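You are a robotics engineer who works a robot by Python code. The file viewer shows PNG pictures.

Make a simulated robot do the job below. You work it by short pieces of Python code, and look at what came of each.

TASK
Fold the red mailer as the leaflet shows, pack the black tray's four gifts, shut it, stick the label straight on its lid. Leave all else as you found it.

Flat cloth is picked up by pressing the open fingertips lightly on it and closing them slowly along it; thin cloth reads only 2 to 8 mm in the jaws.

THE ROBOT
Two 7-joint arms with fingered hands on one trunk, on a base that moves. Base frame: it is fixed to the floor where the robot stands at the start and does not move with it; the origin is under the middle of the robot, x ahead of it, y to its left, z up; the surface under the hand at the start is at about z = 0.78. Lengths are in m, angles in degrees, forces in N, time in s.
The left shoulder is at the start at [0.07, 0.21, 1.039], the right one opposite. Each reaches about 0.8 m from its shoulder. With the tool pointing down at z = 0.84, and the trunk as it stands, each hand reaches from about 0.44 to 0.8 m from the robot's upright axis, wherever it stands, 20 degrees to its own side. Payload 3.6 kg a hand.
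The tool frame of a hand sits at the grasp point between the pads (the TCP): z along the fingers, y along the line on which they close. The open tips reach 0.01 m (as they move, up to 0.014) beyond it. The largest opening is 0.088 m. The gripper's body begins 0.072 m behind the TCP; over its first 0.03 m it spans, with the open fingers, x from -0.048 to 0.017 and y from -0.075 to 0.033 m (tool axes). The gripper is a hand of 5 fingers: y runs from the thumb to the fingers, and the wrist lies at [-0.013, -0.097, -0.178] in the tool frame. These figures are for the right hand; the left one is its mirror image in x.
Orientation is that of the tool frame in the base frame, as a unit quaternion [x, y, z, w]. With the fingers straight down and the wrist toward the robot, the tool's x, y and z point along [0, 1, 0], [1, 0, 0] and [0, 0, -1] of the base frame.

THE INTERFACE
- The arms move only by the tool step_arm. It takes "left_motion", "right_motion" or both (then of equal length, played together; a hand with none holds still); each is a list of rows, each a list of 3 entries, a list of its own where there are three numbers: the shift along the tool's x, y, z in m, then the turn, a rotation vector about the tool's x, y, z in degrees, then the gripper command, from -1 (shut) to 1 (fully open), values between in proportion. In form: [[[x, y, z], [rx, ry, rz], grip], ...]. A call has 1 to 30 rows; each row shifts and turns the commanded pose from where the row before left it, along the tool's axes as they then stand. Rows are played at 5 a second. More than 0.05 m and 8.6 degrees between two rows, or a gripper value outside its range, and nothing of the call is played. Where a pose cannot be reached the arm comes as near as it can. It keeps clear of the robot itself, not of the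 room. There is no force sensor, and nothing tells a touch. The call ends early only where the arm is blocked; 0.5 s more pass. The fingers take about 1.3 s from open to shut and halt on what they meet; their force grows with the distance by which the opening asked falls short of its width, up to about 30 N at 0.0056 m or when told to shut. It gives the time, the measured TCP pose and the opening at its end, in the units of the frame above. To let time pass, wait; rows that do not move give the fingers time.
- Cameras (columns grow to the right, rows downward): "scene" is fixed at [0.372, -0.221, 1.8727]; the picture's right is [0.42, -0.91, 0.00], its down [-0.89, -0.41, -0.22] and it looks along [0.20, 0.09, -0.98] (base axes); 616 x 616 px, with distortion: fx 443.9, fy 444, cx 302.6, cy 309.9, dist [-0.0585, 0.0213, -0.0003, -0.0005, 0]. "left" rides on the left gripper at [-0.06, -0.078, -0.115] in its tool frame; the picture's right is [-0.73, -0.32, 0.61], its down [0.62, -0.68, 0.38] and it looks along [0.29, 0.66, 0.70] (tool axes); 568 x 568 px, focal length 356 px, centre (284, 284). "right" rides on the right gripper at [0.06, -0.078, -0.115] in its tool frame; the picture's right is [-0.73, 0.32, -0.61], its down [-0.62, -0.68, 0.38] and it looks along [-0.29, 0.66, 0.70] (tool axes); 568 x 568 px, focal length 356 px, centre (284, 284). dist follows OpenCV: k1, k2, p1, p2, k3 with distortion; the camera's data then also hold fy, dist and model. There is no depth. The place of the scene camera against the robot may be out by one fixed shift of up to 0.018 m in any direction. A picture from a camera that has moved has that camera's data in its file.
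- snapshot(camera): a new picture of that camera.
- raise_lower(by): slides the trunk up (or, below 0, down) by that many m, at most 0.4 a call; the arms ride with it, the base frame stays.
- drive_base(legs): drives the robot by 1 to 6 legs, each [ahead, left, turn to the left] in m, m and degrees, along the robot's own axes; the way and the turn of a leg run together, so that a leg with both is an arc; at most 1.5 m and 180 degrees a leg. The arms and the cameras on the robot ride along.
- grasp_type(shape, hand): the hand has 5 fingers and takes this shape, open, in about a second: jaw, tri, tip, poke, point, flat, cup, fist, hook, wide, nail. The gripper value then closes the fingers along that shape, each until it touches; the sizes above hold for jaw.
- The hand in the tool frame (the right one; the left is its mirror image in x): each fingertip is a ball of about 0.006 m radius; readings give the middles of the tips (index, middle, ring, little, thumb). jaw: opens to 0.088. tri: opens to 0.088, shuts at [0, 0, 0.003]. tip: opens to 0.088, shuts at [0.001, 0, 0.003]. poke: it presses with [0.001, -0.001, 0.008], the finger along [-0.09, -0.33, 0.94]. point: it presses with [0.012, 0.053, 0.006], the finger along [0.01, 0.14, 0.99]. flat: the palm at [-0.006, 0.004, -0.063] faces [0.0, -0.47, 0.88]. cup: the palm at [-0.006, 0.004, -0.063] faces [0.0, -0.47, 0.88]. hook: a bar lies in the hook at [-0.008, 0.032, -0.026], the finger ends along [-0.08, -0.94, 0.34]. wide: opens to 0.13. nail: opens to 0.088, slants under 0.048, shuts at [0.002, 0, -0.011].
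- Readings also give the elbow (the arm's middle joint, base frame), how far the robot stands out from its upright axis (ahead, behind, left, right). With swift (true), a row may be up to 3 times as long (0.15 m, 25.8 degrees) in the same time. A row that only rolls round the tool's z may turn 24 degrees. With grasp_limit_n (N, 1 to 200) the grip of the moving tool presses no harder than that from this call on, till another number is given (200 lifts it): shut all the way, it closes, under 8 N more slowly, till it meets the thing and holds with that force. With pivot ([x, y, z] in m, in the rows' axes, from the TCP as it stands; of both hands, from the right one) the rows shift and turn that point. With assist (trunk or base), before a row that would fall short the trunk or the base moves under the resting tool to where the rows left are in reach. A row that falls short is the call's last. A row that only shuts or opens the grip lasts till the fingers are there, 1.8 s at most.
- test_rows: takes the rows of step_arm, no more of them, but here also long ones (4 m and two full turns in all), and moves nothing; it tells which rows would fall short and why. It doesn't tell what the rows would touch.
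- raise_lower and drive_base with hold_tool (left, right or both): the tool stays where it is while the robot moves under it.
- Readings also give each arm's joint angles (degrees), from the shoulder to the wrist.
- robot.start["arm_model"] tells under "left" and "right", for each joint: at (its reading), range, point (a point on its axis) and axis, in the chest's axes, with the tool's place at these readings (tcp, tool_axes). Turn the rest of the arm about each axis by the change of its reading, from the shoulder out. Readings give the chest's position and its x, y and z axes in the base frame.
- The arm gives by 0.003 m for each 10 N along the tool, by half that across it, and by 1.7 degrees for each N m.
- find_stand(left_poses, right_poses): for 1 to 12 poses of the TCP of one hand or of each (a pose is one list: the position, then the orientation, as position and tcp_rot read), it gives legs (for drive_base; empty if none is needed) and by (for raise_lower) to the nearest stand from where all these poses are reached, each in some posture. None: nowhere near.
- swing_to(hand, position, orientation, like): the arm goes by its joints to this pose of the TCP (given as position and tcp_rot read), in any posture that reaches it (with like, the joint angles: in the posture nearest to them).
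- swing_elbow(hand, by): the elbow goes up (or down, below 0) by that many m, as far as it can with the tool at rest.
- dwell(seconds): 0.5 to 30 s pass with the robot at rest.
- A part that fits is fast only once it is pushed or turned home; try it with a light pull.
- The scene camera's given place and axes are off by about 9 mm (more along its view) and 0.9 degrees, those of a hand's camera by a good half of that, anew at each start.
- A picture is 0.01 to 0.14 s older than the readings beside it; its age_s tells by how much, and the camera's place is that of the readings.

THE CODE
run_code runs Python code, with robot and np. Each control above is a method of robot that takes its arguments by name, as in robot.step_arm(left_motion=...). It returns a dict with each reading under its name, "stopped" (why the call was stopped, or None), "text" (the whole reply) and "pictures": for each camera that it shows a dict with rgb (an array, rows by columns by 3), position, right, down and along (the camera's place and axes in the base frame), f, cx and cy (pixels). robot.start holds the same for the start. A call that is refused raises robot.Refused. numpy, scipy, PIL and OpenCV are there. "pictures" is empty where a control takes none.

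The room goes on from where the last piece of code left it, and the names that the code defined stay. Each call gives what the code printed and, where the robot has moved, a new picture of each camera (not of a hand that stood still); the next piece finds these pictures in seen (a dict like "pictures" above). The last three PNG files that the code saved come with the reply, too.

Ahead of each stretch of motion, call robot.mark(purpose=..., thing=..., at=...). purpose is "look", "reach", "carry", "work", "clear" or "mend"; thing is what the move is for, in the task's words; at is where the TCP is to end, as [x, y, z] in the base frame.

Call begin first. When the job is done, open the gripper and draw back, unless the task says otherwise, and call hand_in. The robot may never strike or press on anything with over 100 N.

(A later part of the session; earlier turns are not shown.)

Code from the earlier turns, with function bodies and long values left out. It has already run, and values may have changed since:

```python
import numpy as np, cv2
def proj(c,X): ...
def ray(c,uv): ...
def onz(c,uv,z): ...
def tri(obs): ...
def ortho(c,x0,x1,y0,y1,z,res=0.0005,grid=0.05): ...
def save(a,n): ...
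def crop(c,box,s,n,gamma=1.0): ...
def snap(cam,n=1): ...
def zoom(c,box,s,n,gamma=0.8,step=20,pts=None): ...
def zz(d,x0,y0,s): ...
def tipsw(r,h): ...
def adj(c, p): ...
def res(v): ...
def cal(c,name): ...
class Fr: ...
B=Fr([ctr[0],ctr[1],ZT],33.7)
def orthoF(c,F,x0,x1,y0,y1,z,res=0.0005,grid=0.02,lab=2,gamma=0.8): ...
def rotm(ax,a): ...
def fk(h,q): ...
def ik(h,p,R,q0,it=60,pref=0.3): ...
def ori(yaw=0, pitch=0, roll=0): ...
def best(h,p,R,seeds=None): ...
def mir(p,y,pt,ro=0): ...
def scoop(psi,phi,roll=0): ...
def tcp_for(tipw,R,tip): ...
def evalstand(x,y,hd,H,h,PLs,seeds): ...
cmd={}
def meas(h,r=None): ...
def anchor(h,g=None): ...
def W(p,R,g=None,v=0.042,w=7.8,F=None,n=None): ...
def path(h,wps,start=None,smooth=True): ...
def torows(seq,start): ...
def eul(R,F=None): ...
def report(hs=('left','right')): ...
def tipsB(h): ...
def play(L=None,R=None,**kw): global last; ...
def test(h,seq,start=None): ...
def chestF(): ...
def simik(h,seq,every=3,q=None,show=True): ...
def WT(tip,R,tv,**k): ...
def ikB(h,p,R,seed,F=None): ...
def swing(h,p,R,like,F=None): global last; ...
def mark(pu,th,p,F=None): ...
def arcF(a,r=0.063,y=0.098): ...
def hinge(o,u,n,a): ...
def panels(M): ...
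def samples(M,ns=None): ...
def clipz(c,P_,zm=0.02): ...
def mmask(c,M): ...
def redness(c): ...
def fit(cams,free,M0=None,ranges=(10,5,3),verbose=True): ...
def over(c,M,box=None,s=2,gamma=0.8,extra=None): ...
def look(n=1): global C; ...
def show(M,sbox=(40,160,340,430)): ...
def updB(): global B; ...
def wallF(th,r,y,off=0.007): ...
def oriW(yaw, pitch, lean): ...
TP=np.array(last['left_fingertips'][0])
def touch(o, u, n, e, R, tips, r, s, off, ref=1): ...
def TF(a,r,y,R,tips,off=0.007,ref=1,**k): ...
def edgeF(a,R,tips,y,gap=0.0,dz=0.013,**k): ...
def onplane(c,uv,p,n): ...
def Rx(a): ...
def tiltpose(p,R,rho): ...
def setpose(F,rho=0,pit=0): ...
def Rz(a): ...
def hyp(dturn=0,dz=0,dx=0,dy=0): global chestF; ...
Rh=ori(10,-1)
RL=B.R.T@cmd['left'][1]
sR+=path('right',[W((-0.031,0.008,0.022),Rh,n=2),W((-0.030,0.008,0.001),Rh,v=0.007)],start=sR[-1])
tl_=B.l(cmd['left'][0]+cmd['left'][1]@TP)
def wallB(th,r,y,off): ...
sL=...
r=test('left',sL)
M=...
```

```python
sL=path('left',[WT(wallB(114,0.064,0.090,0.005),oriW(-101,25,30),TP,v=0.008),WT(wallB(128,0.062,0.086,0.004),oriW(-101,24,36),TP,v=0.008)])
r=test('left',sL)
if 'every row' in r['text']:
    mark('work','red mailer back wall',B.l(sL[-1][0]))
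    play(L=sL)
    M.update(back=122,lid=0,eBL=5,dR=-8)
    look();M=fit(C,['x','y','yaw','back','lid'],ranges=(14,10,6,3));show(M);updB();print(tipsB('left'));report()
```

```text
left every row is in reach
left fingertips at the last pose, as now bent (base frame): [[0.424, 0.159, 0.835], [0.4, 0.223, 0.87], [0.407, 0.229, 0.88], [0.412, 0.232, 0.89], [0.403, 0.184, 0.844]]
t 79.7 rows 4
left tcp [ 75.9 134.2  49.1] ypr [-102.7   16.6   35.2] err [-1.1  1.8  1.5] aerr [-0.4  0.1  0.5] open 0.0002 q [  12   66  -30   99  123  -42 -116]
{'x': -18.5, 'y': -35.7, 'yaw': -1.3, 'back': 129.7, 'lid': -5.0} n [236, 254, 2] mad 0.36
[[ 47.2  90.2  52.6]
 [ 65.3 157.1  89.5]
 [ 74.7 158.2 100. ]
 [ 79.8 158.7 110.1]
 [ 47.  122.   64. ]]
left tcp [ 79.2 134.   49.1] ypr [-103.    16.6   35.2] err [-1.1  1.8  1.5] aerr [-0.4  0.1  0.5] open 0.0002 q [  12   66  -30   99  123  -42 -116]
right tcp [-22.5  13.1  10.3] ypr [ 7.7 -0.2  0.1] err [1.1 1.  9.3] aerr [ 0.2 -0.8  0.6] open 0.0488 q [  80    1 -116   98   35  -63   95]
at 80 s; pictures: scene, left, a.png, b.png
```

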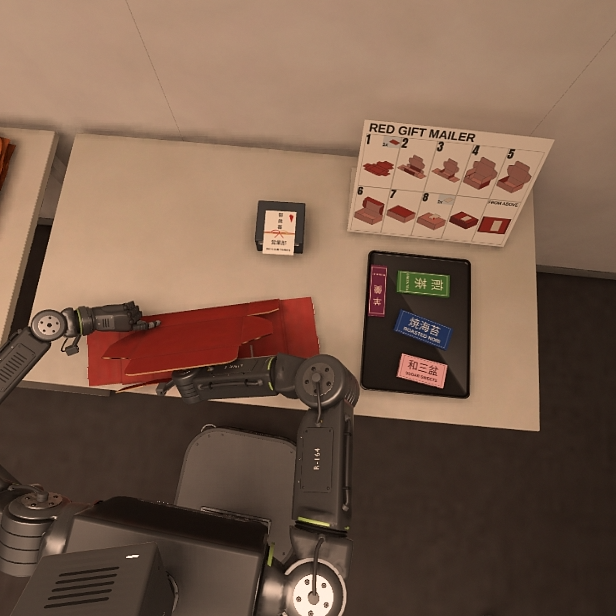

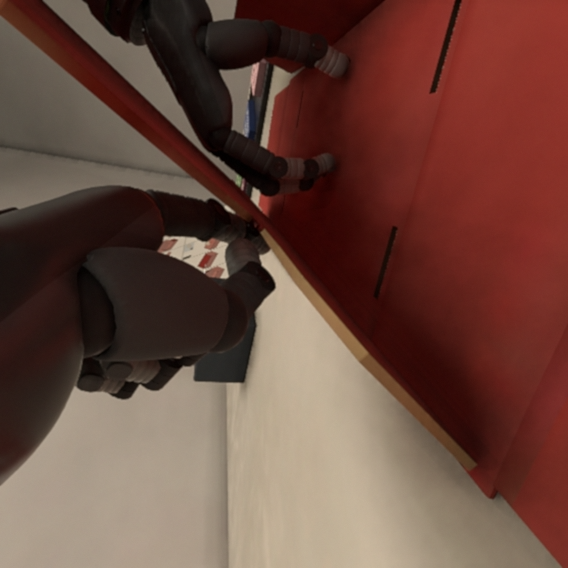

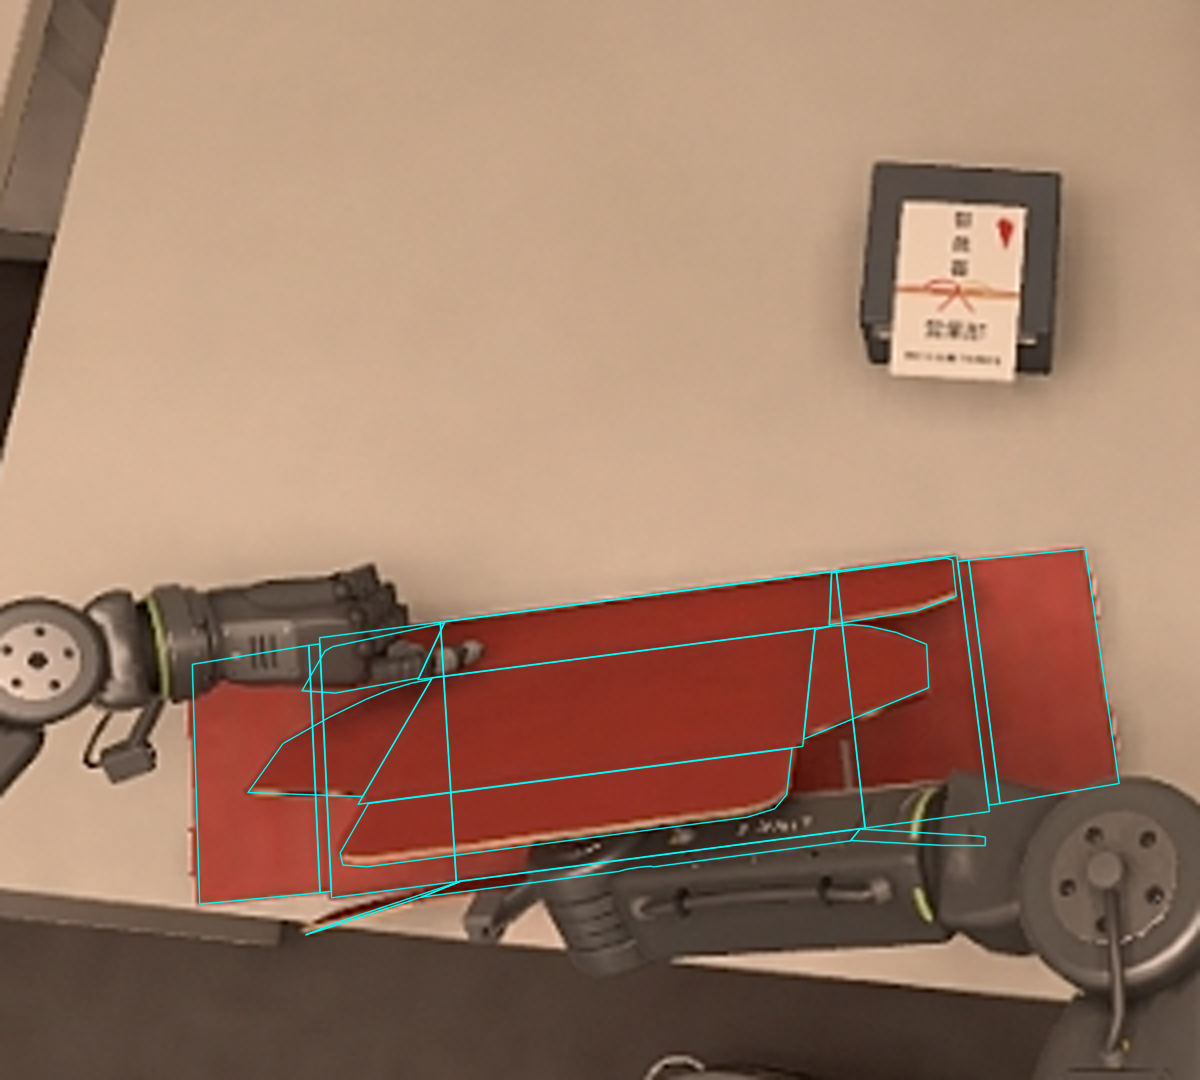

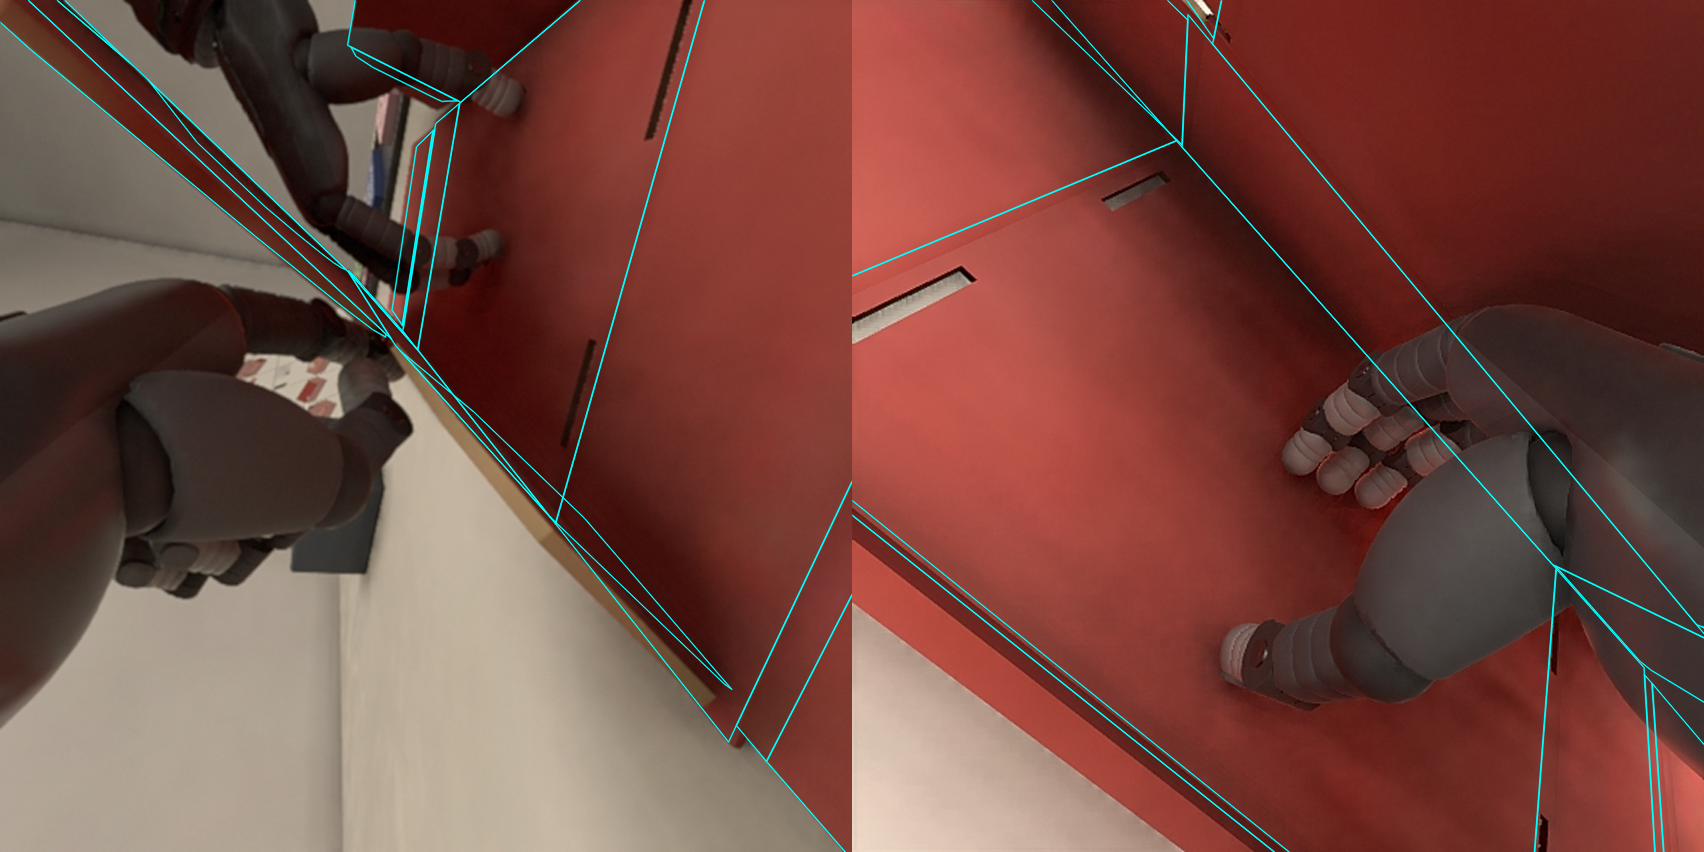

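```python
pR=B.l(cmd['right'][0]);RR=B.R.T@cmd['right'][1];print(pR,eul(cmd['right'][1]))
sR=path('right',[W(pR+[-0.007,-0.001,0.002],ori(eul(cmd['right'][1])[0],2),g=-0.1,n=2)])
sL=[tuple(cmd['left'])]+path('left',[WT(wallB(135,0.062,0.086,0.004),oriW(-101,23,41),TP,v=0.006),WT(wallB(142,0.062,0.086,0.004),oriW(-101,22,45),TP,v=0.005)])
mark('work','red mailer back wall',B.l(sL[-1][0]))
play(L=sL,R=sR)
M.update(back=142,lid=-18,eBL=0,dR=-8)
look();M=fit(C,['x','y','yaw','back','lid','tuck'],ranges=(14,10,6,3));show(M);updB();print(tipsB('left'),tipsB('right'));report()
```

```text
[-0.0236  0.012   0.001 ] [ 7.1 -1.   0. ]
t 81.1 rows 4
left tcp [ 63.1 133.7  46.2] ypr [-104.3   11.8   43.5] err [-1.8  0.5  2.5] aerr [-0.3  0.6  0.7] open 0.0806 q [   2   70  -27  108  121  -29 -121]
right tcp [-28.5  13.6  10.7] ypr [ 7.6  2.  -0.1] err [2.1 2.5 7.7] aerr [-0.1 -0.1  0.5] open 0.0429 q [  80    1 -117  101   30  -65   98]
{'x': -25.1, 'y': -36.3, 'yaw': -0.0, 'back': 133.0, 'lid': -6.6, 'tuck': 7.8} n [240, 110, 38] mad 0.66
[[ 44.   86.   49.3]
 [ 52.4 154.7  84.5]
 [ 60.  155.6  96.4]
 [ 63.4 155.9 107.2]
 [ 37.6 120.3  55.9]] [[ 11.3  23.2   7.5]
 [  8.5   8.5   7.4]
 [  6.4  -5.3  12. ]
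 [ 10.1 -18.1  21.1]
 [-39.3  13.5   9.3]]
left tcp [ 72.6 132.9  46.2] ypr [-105.6   11.8   43.5] err [-1.8  0.6  2.5] aerr [-0.3  0.6  0.7] open 0.0806 q [   2   70  -27  108  121  -29 -121]
right tcp [-21.7  14.8  10.7] ypr [ 6.4  2.  -0.1] err [2.1 2.5 7.7] aerr [-0.1 -0.1  0.5] open 0.0429 q [  80    1 -117  101   30  -65   98]
at 81 s; pictures: scene, right, left, a.png, b.png
```

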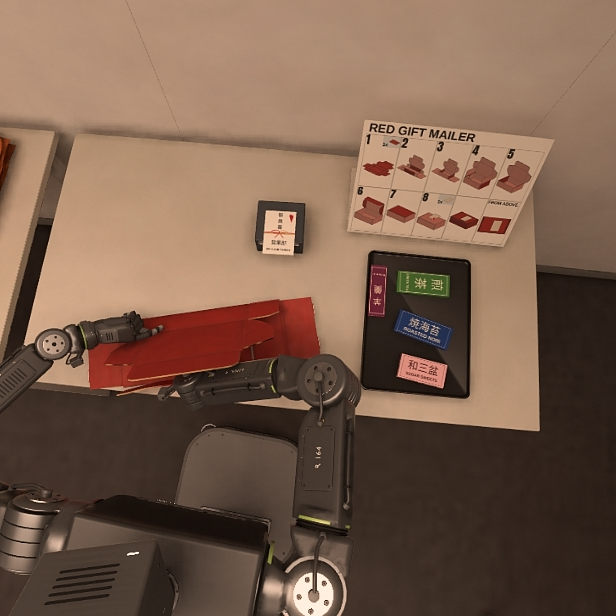

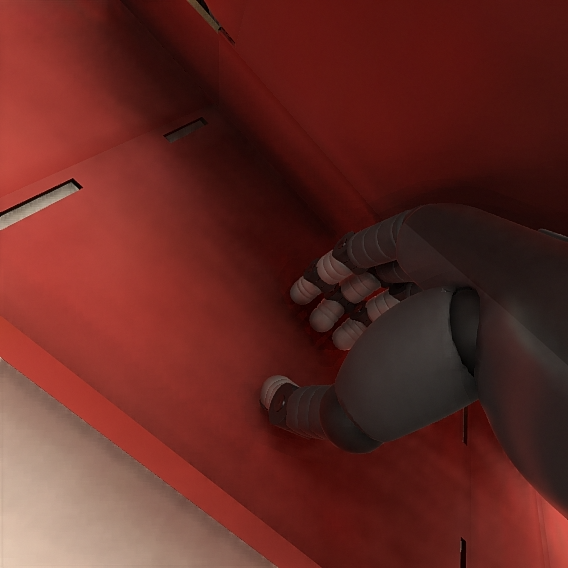

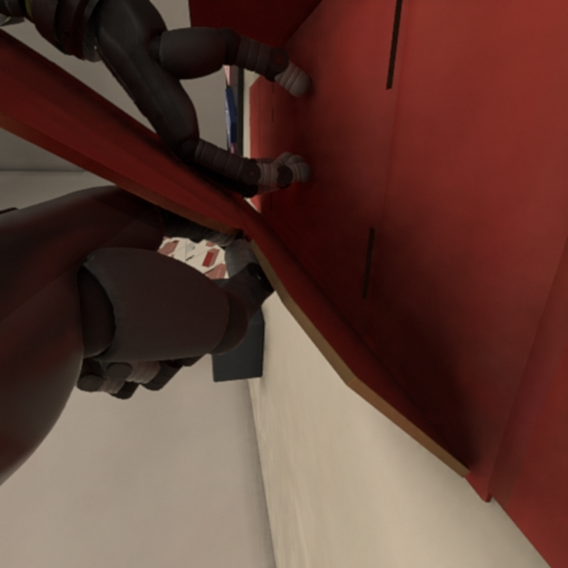

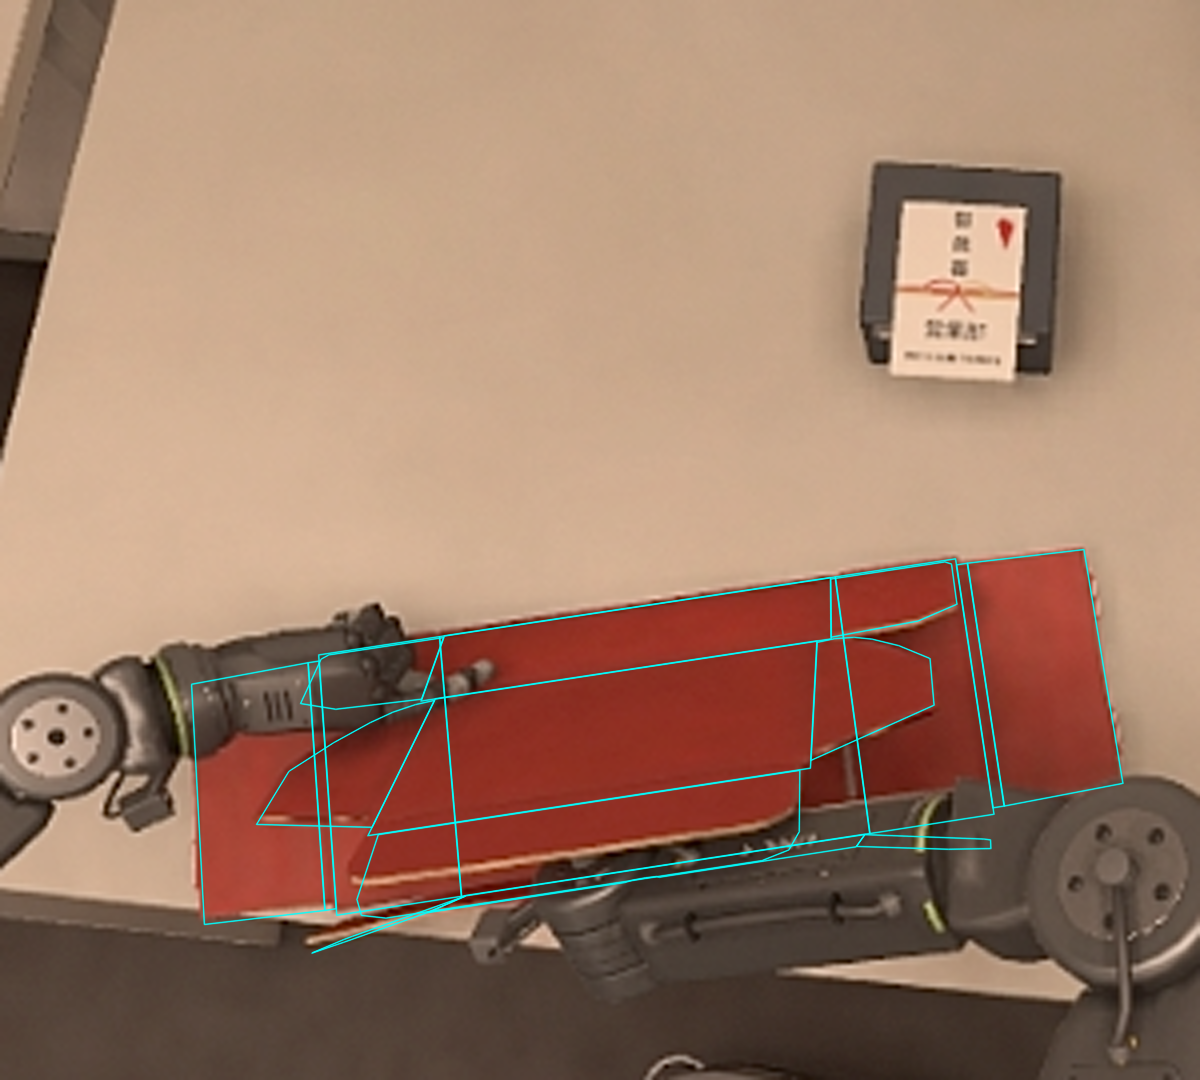

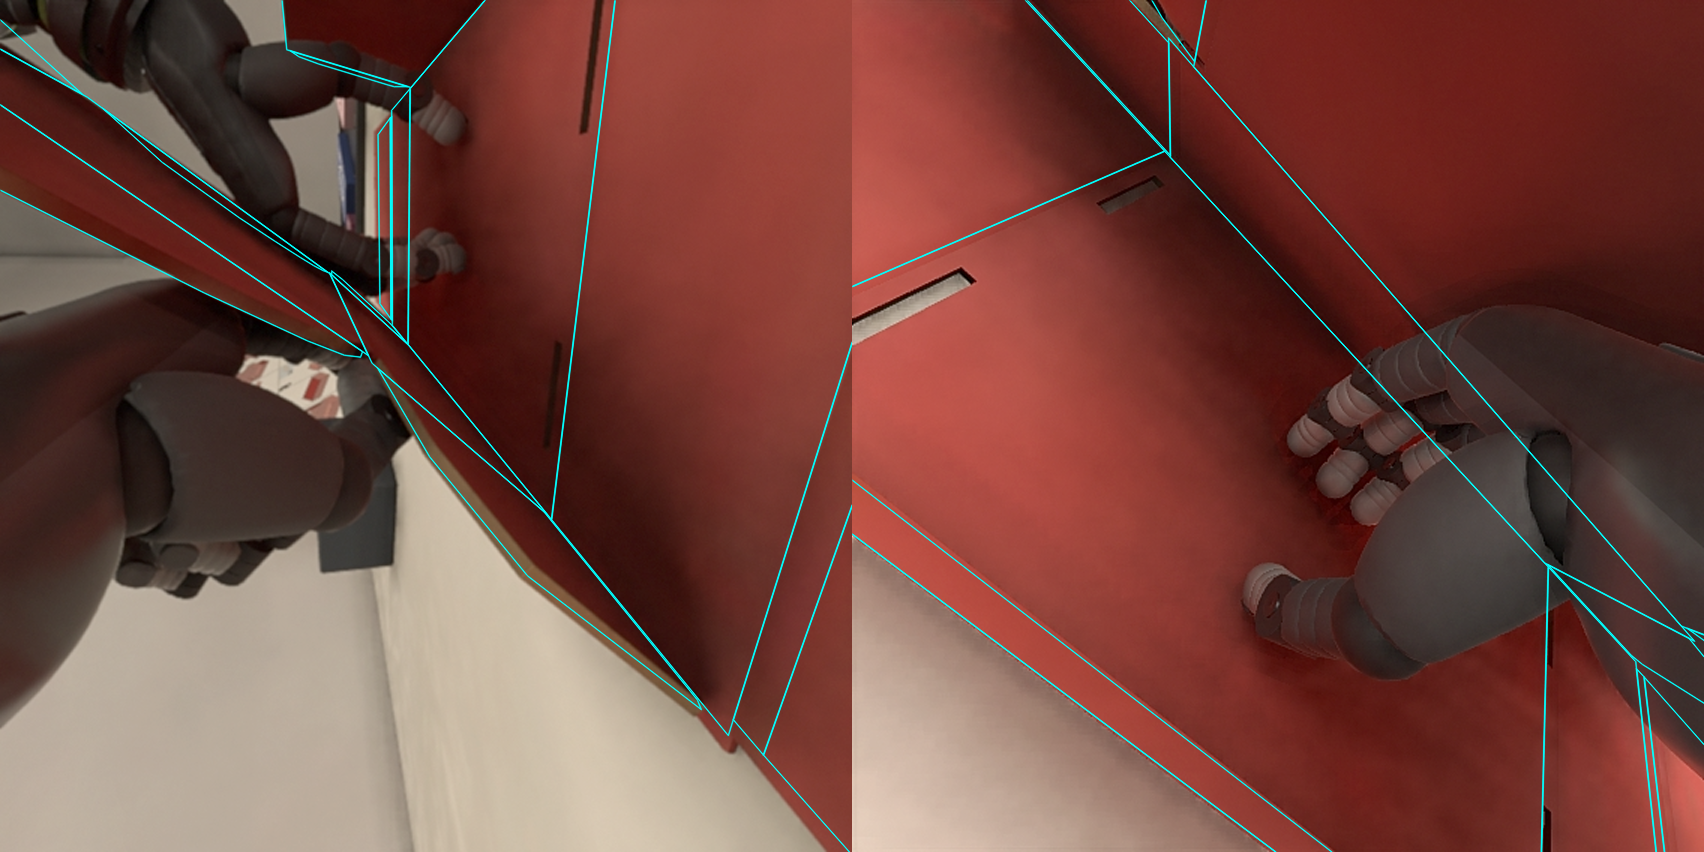

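```python
import inspect
C=look()
print(M)
show(M)
report()
```

```text
{'x': np.float64(-25.064264518404393), 'y': np.float64(-36.269107876034695), 'yaw': np.float64(-0.006495187422769606), 'z': 0, 'roll': 0, 'pitch': 0, 'front': 79, 'back': np.float64(133.00115372908596), 'lid': np.float64(-6.643783835876571), 'tuck': np.float64(7.773344073137524), 'dL': 0.0, 'dR': -8, 'eFL': -11, 'eFR': -11, 'eBL': 0, 'eBR': 0.0, 'sL': 0, 'iL': 0.0, 'sR': 0, 'iR': 0.0}
left tcp [ 72.6 132.9  46.2] ypr [-105.6   11.8   43.5] err [-1.8  0.6  2.5] aerr [-0.3  0.6  0.7] open 0.0806 q [   2   70  -27  108  121  -29 -121]
right tcp [-21.7  14.8  10.7] ypr [ 6.4  2.  -0.1] err [2.1 2.5 7.7] aerr [-0.1 -0.1  0.5] open 0.0429 q [  80    1 -117  101   30  -65   98]
at 81 s; pictures: a.png, b.png
```

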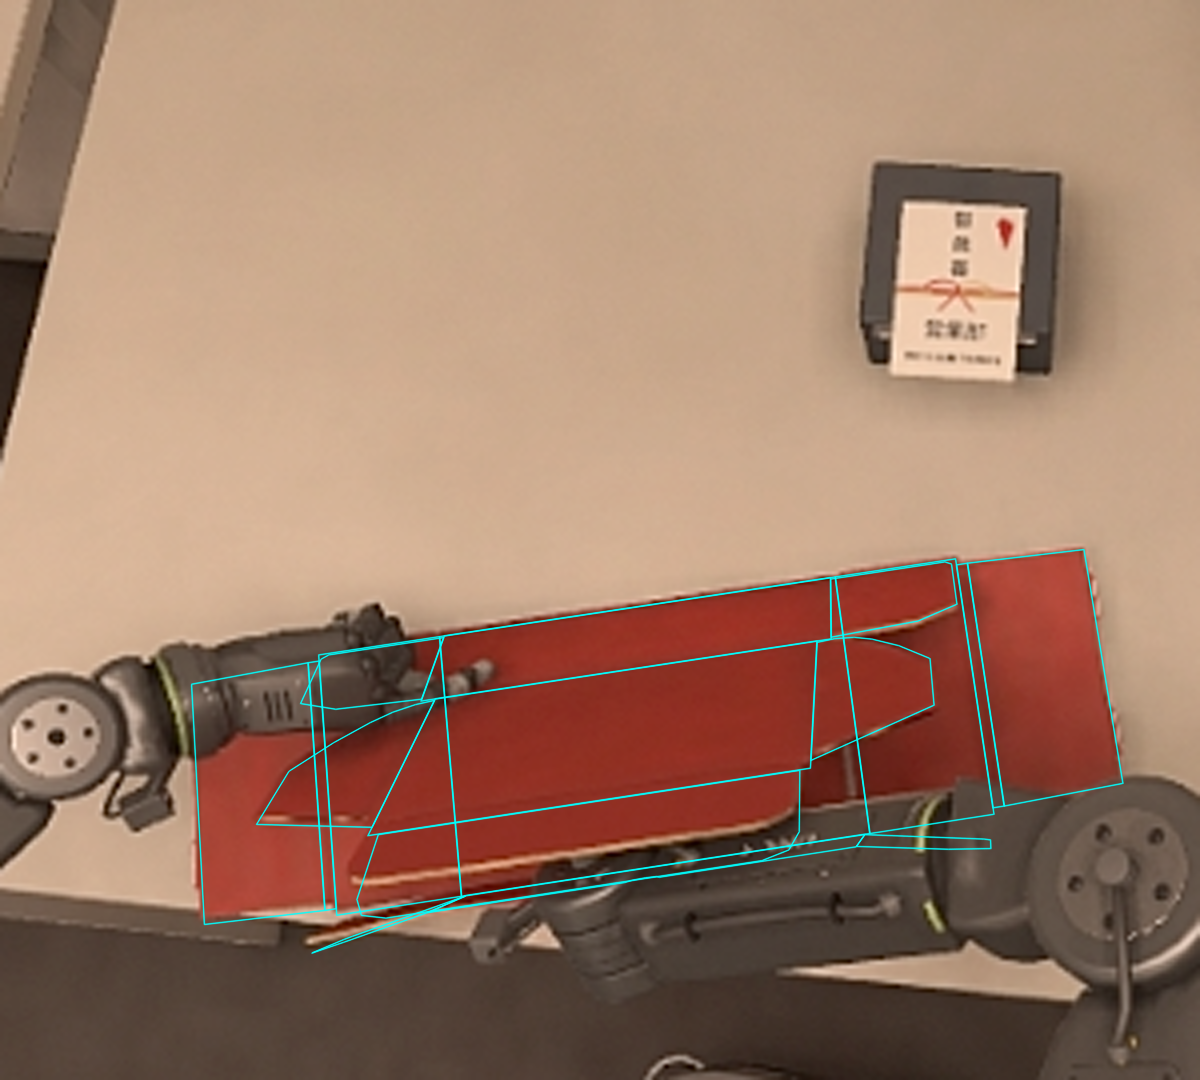

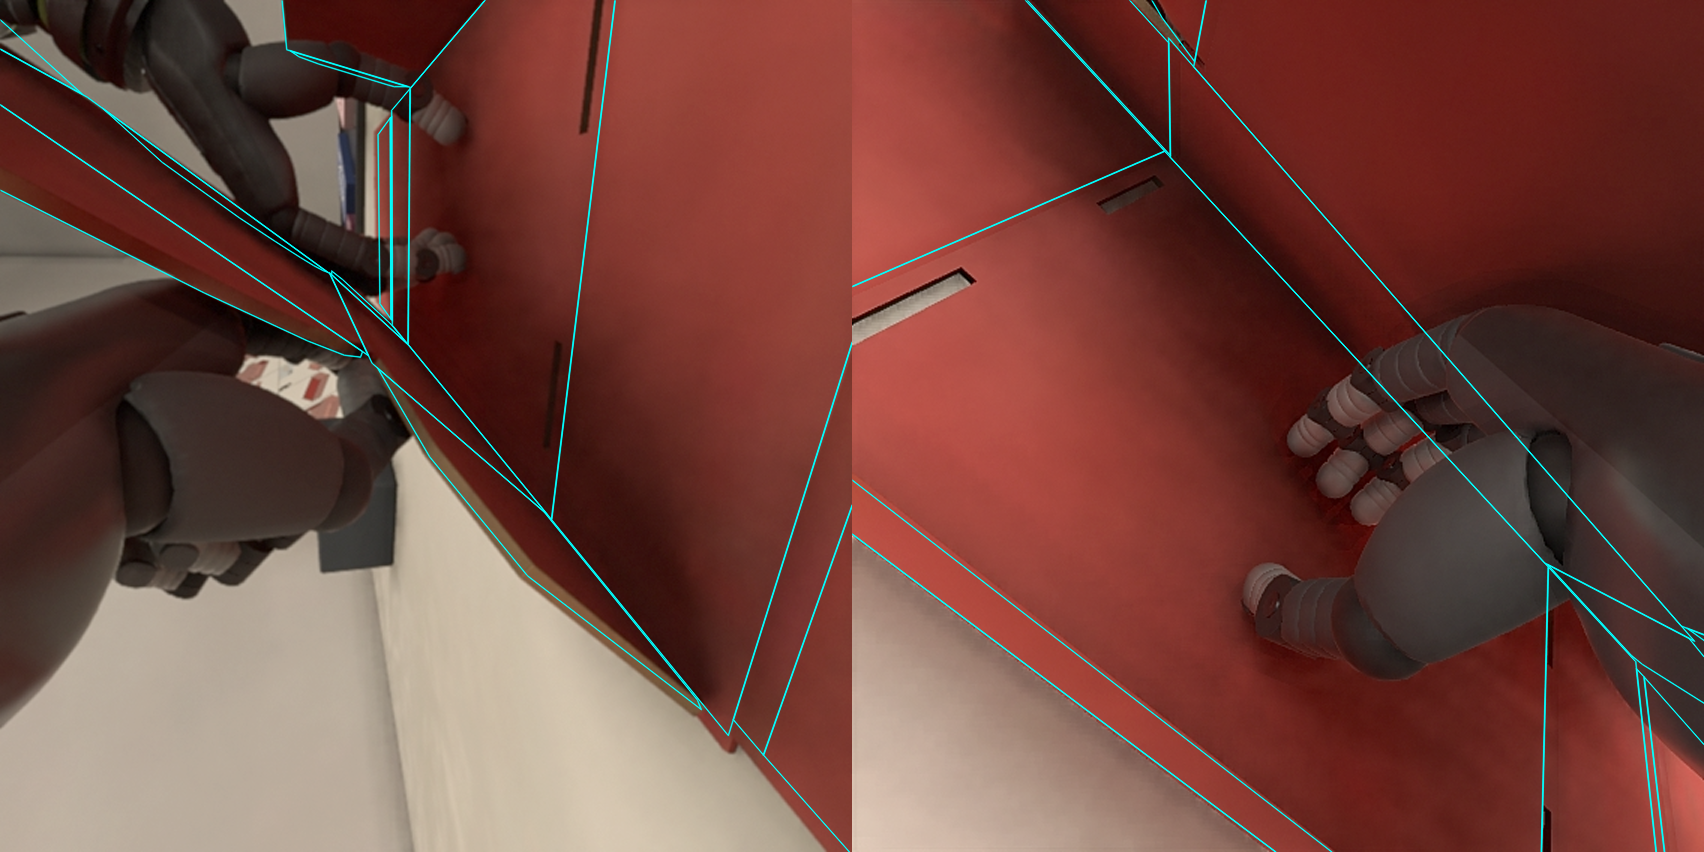

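```python
import io
np.set_printoptions(suppress=True,linewidth=160,precision=4)
def ctip(h,tv): 
    p,R,g=cmd[h]; return B.l(p+R@tv)
t=ctip('left',TP);print(t*1000, np.degrees(np.arctan2(t[2]-0.001,t[0]-0.082)),np.hypot(t[2]-0.001,t[0]-0.082))
print(tipsB('left'));print(tipsB('right'))
print('cmdR',B.l(cmd['right'][0])*1000,eul(B.R.T@cmd['right'][1]),cmd['right'][2],'cmdL',eul(B.R.T@cmd['left'][1]),cmd['left'][2])
def earP(k,s,th,e,h,l,off=0.007):
    # k=+1 back, -1 front ; s=+1 left
    a=np.radians(th);e=np.radians(e)
    u=np.array([k*np.cos(a),0,np.sin(a)]);n=np.array([-k*np.sin(a),0,np.cos(a)]);y=np.array([0,s,0.])
    return np.array([k*0.082,s*0.123,0.001])+h*u+l*(np.cos(e)*y+np.sin(e)*n)+off*(np.sin(e)*y-np.cos(e)*n)
w1=[WT(wallB(145,0.061,0.086,0.007),oriW(-101,22,50),TP,v=0.006)]
s1=path('left',w1)
w2=[WT(wallB(th,0.061,y,0.007),oriW(-101,22,ln),TP,v=0.03) for th,y,ln in ((125,0.086,36),(105,0.088,18),(85,0.09,0),(68,0.10,-14))]
w2+=[WT(earP(1,1,70,12,0.036,0.045,0.011),oriW(-98,22,-12),TP,v=0.035)]
s2=path('left',w2,start=s1[-1])
simik('left',s1+s2,every=2)
```

```text
[44.02   85.8138 42.3231] 132.58609897106737 0.0561255292717226
[[ 44.   86.   49.3]
 [ 52.4 154.7  84.5]
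 [ 60.  155.6  96.4]
 [ 63.4 155.9 107.2]
 [ 37.6 120.3  55.9]]
[[ 11.3  23.2   7.5]
 [  8.5   8.5   7.4]
 [  6.4  -5.3  12. ]
 [ 10.1 -18.1  21.1]
 [-39.3  13.5   9.3]]
cmdR [-23.8054  12.3192   3.    ] [-27.9   2.    0. ] -0.1 cmdL [-140.3   11.2   44. ] 1.0
0 [  -2.   68.  -23.  108.  118.  -28. -123.] e0.0 a0.0 m35 elb [-207.  466.  251.] wr [  5. 285. 163.]
2 [   1.   67.  -22.  107.  115.  -33. -115.] e0.0 a0.0 m37 elb [-202.  462.  248.] wr [ 18. 284. 173.]
4 [  13.   62.  -26.   97.  115.  -49. -103.] e0.0 a0.0 m31 elb [-176.  440.  233.] wr [ 67. 285. 185.]
6 [ 25.  57. -32.  84. 117. -64. -95.] e0.0 a0.0 m17 elb [-146.  411.  225.] wr [116. 286. 183.]
8 [ 40.  53. -46.  66. 125. -74. -92.] e0.0 a0.0 m6 elb [-107.  380.  235.] wr [162. 289. 168.]
10 [ 61.  48. -85.  43. 152. -81. -99.] e3.0 a0.9 m0 elb [-63. 338. 269.] wr [199. 302. 144.]
12 [  56.   56.  -84.   46.  154.  -81. -105.] e2.8 a0.8 m0 elb [-86. 377. 270.] wr [171. 371. 130.]
min margin 0.0 bad 3
at 81 s; pictures: none, as the robot has not moved
```

```python
w1=[WT(wallB(147,0.058,0.086,0.007),oriW(-101,22,49),TP,v=0.005)]
s1=path('left',w1)
w2=[WT(wallB(th,0.059,y,0.007),oriW(hd,pt,ln),TP,v=0.03) for th,y,hd,pt,ln in ((125,0.088,-100,24,37),(105,0.092,-97,28,22),(85,0.098,-94,32,9),(68,0.110,-90,35,0))]
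s2=path('left',w2,start=s1[-1])
w3=[WT(earP(1,1,72,12,0.04,0.05,0.010),oriW(-88,35,0),TP,v=0.035)]
w3+=[WT(earP(1,1,73,e,0.034,0.062),oriW(hd,pt,0),TP,v=0.03) for e,hd,pt in ((35,-86,35),(60,-83,34),(90,-78,32),(120,-70,30),(144,-60,28))]
s3=path('left',w3,start=s2[-1])
simik('left',s1+s2+s3,every=2)
```

```text
0 [  -1.   68.  -23.  108.  118.  -29. -123.] e0.0 a0.0 m36 elb [-206.  465.  250.] wr [  7. 284. 161.]
2 [   0.   65.  -20.  105.  117.  -36. -117.] e0.0 a0.0 m39 elb [-204.  458.  238.] wr [ 25. 288. 168.]
4 [   9.   58.  -20.   93.  119.  -53. -108.] e0.0 a0.0 m28 elb [-184.  432.  214.] wr [ 72. 299. 165.]
6 [  18.   52.  -23.   78.  123.  -65. -102.] e0.0 a0.0 m15 elb [-161.  403.  199.] wr [112. 313. 145.]
8 [ 25.  49. -27.  62. 130. -73. -99.] e0.0 a0.0 m8 elb [-142.  381.  195.] wr [136. 336. 113.]
10 [  18.   53.  -24.   59.  135.  -77. -105.] e0.0 a0.0 m4 elb [-160.  406.  203.] wr [113. 399.  99.]
12 [ -5.  53.  -2.  81. 129. -68. -96.] e0.0 a0.0 m13 elb [-229.  435.  190.] wr [ 49. 393. 109.]
14 [-17.  50.   3. 101. 116. -48. -80.] e0.0 a0.0 m32 elb [-270.  441.  181.] wr [ -3. 334. 126.]
16 [-17.  56.  -9. 112.  94. -22. -50.] e0.0 a0.0 m31 elb [-258.  454.  201.] wr [-35. 277. 133.]
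min margin 4.3 bad 0
at 81 s; pictures: none, as the robot has not moved
```

```python
mark('work','red mailer: crease the back wall',wallB(147,0.058,0.086,0.007))
play(L=s1+[s1[-1]]*5)
print(tipsB('left')[0]); t=tipsB('left')[0]; print(np.degrees(np.arctan2(t[2]-1,t[0]-82)+np.arcsin(7/np.hypot(t[2]-1,t[0]-82))))
C=look();show(M)
```

```text
t 83.2 rows 7
left tcp [ 66.  134.1  50.6] ypr [-103.8   11.5   46.5] err [-0.3  1.   8.7] aerr [-0.9  1.6  1.3] open 0.0 q [  -3   71  -24  111  122  -24 -124]
[39.7 87.6 49.6]
137.27254036968105
at 83 s; pictures: scene, right, left, a.png, b.png
```

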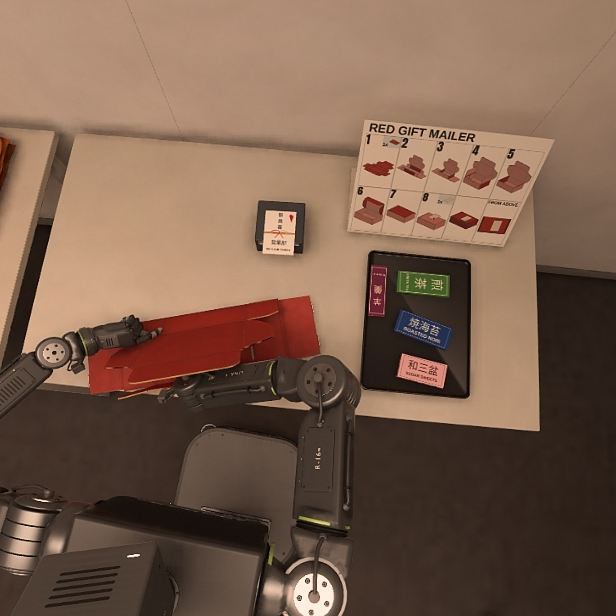

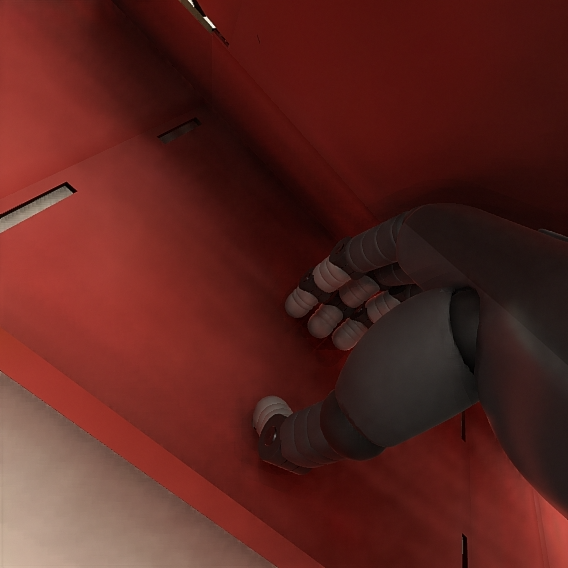

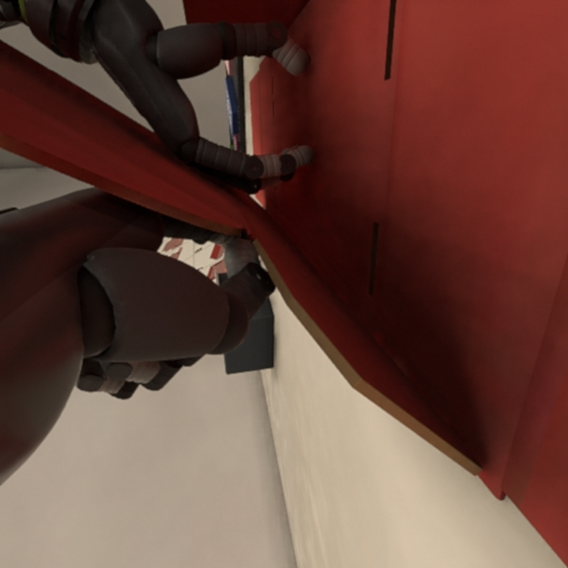

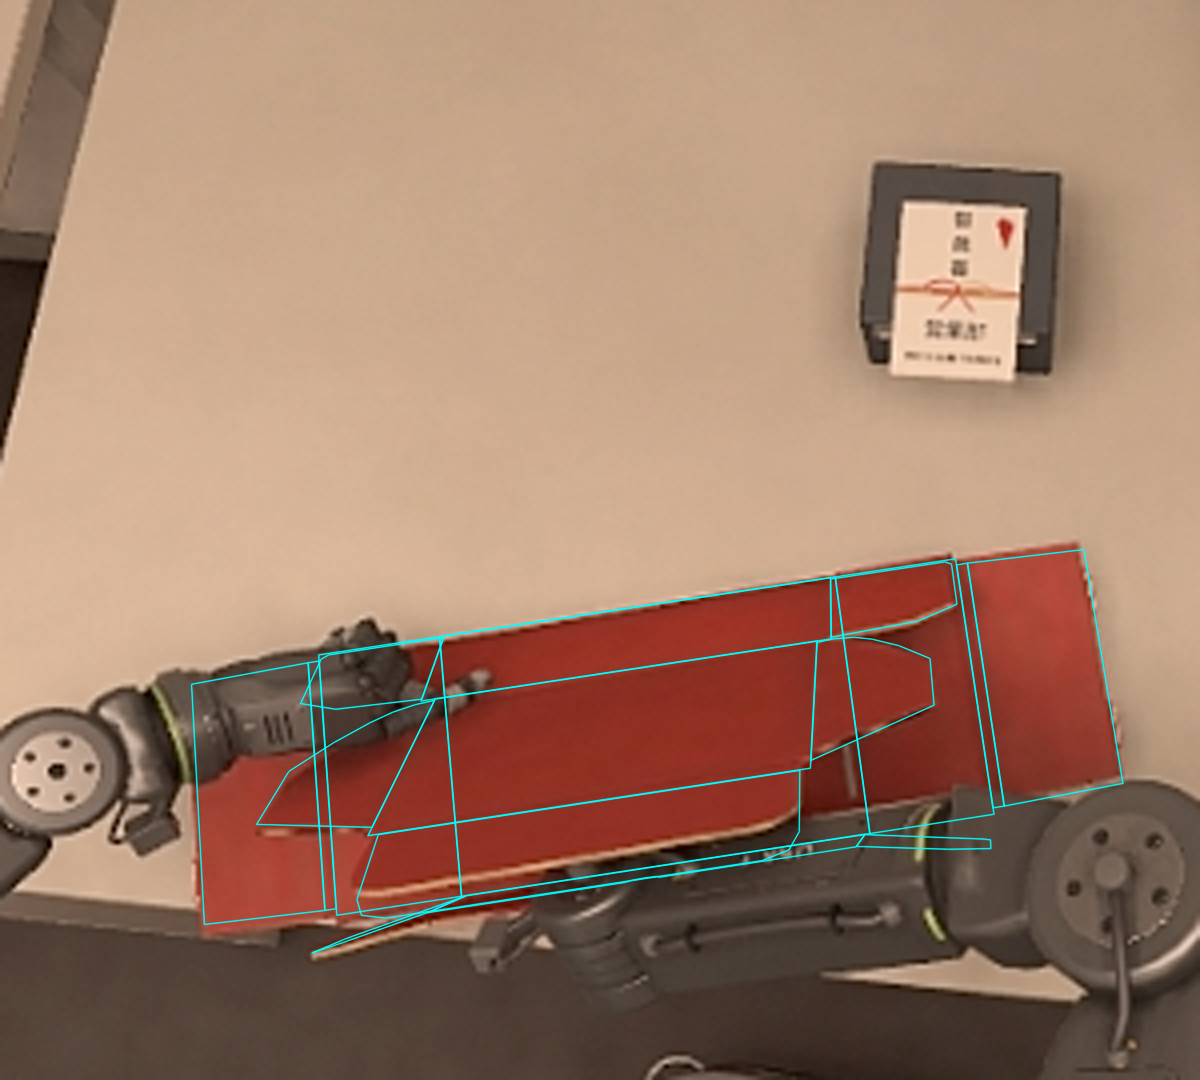

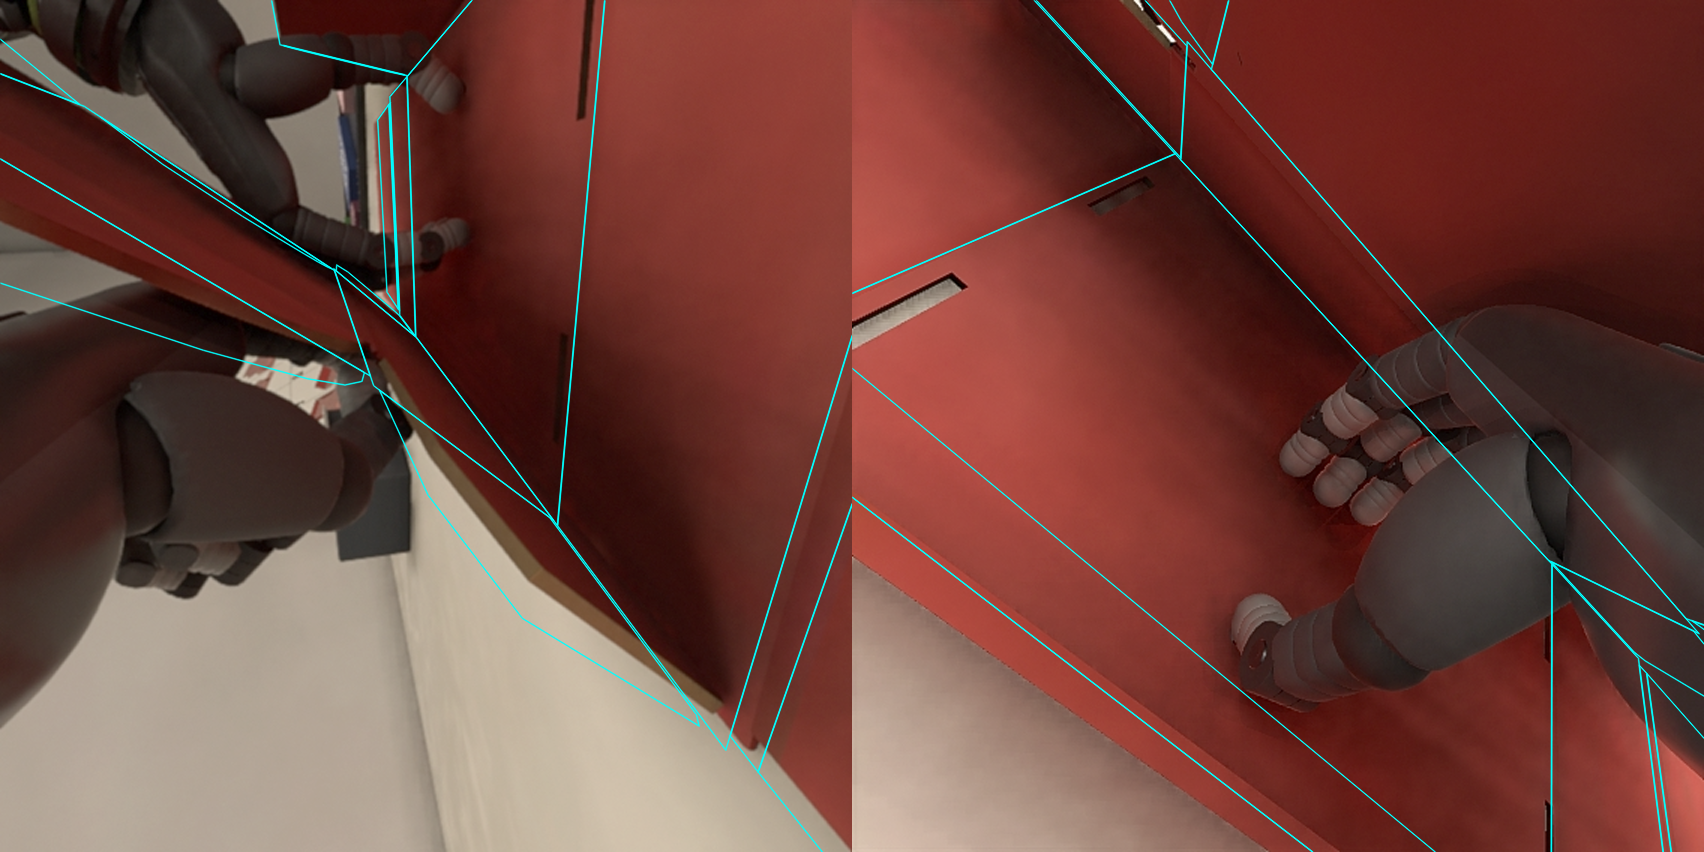

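```python
M=fit([C['scene']] if isinstance(C,dict) else C,['x','y','yaw','back','lid'],ranges=(3,2,1)); updB()
w2=[WT(wallB(th,0.059,y,0.007),oriW(hd,pt,ln),TP,v=0.03) for th,y,hd,pt,ln in ((135,0.087,-101,22,44),(120,0.088,-100,24,35),(103,0.092,-97,28,22),(85,0.098,-93,32,9),(64,0.110,-88,35,0))]
s2=path('left',w2)
simik('left',s2,every=3)
mark('work','red mailer: let the back wall stand',wallB(64,0.059,0.110,0.007))
play(L=s2)
C=look();M['back']=70;M['eBL']=25;M['lid']=-7
M=fit([C['scene']],['x','y','yaw','back','lid','tuck','eBL','dL','dR','eBR'],ranges=(10,5,3));show(M)
```

```text
Traceback (most recent call last):
  File "code61", line 1, in <module>
    M=fit([C['scene']] if isinstance(C,dict) else C,['x','y','yaw','back','lid'],ranges=(3,2,1)); updB()
  File "code18", line 61, in fit
    for nm,c in cams.items():
                ^^^^^^^^^^
AttributeError: 'list' object has no attribute 'items'
at 83 s; pictures: none, as the robot has not moved
```

```python
M=fit({'scene':C['scene']},['x','y','yaw','back','lid'],ranges=(3,2,1)); updB()
w2=[WT(wallB(th,0.059,y,0.007),oriW(hd,pt,ln),TP,v=0.03) for th,y,hd,pt,ln in ((135,0.087,-101,22,44),(120,0.088,-100,24,35),(103,0.092,-97,28,22),(85,0.098,-93,32,9),(64,0.110,-88,35,0))]
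s2=path('left',w2)
simik('left',s2,every=3)
mark('work','red mailer: let the back wall stand',wallB(64,0.059,0.110,0.007))
play(L=s2)
C=look();M['back']=70;M['eBL']=25;M['lid']=-7
M=fit({'scene':C['scene']},['x','y','yaw','back','lid','tuck','eBL','dL','dR','eBR'],ranges=(10,5,3));show(M)
```

```text
{'x': -26.6, 'y': -34.9, 'yaw': 1.3, 'back': 104.5, 'lid': 33.7} n [367] mad 0.16
0 [   2.   69.  -25.  106.  121.  -31. -118.] e0.0 a0.0 m37 elb [-189.  468.  259.] wr [ 24. 287. 172.]
3 [  13.   57.  -22.   86.  123.  -57. -105.] e0.0 a0.0 m23 elb [-167.  425.  211.] wr [ 95. 306. 157.]
6 [ 20.  49. -22.  65. 128. -70. -97.] e0.0 a0.0 m10 elb [-146.  388.  190.] wr [131. 337. 111.]
min margin 10.9 bad 0
t 86.0 rows 7
left tcp [123.2 156.   19.7] ypr [-87.5  34.8  -0.3] err [-1.7  0.9 -0.7] aerr [0.2 0.3 0.5] open 0.0 q [  22   54  -32   67  138  -65 -100]
{'x': -28.3, 'y': -35.6, 'yaw': 1.5, 'back': 72.5, 'lid': -7.3, 'tuck': 6.2, 'eBL': 6.3, 'dL': 2.8, 'dR': -1.7, 'eBR': -2.9} n [275] mad 0.37
at 86 s; pictures: scene, right, left, a.png, b.png
```

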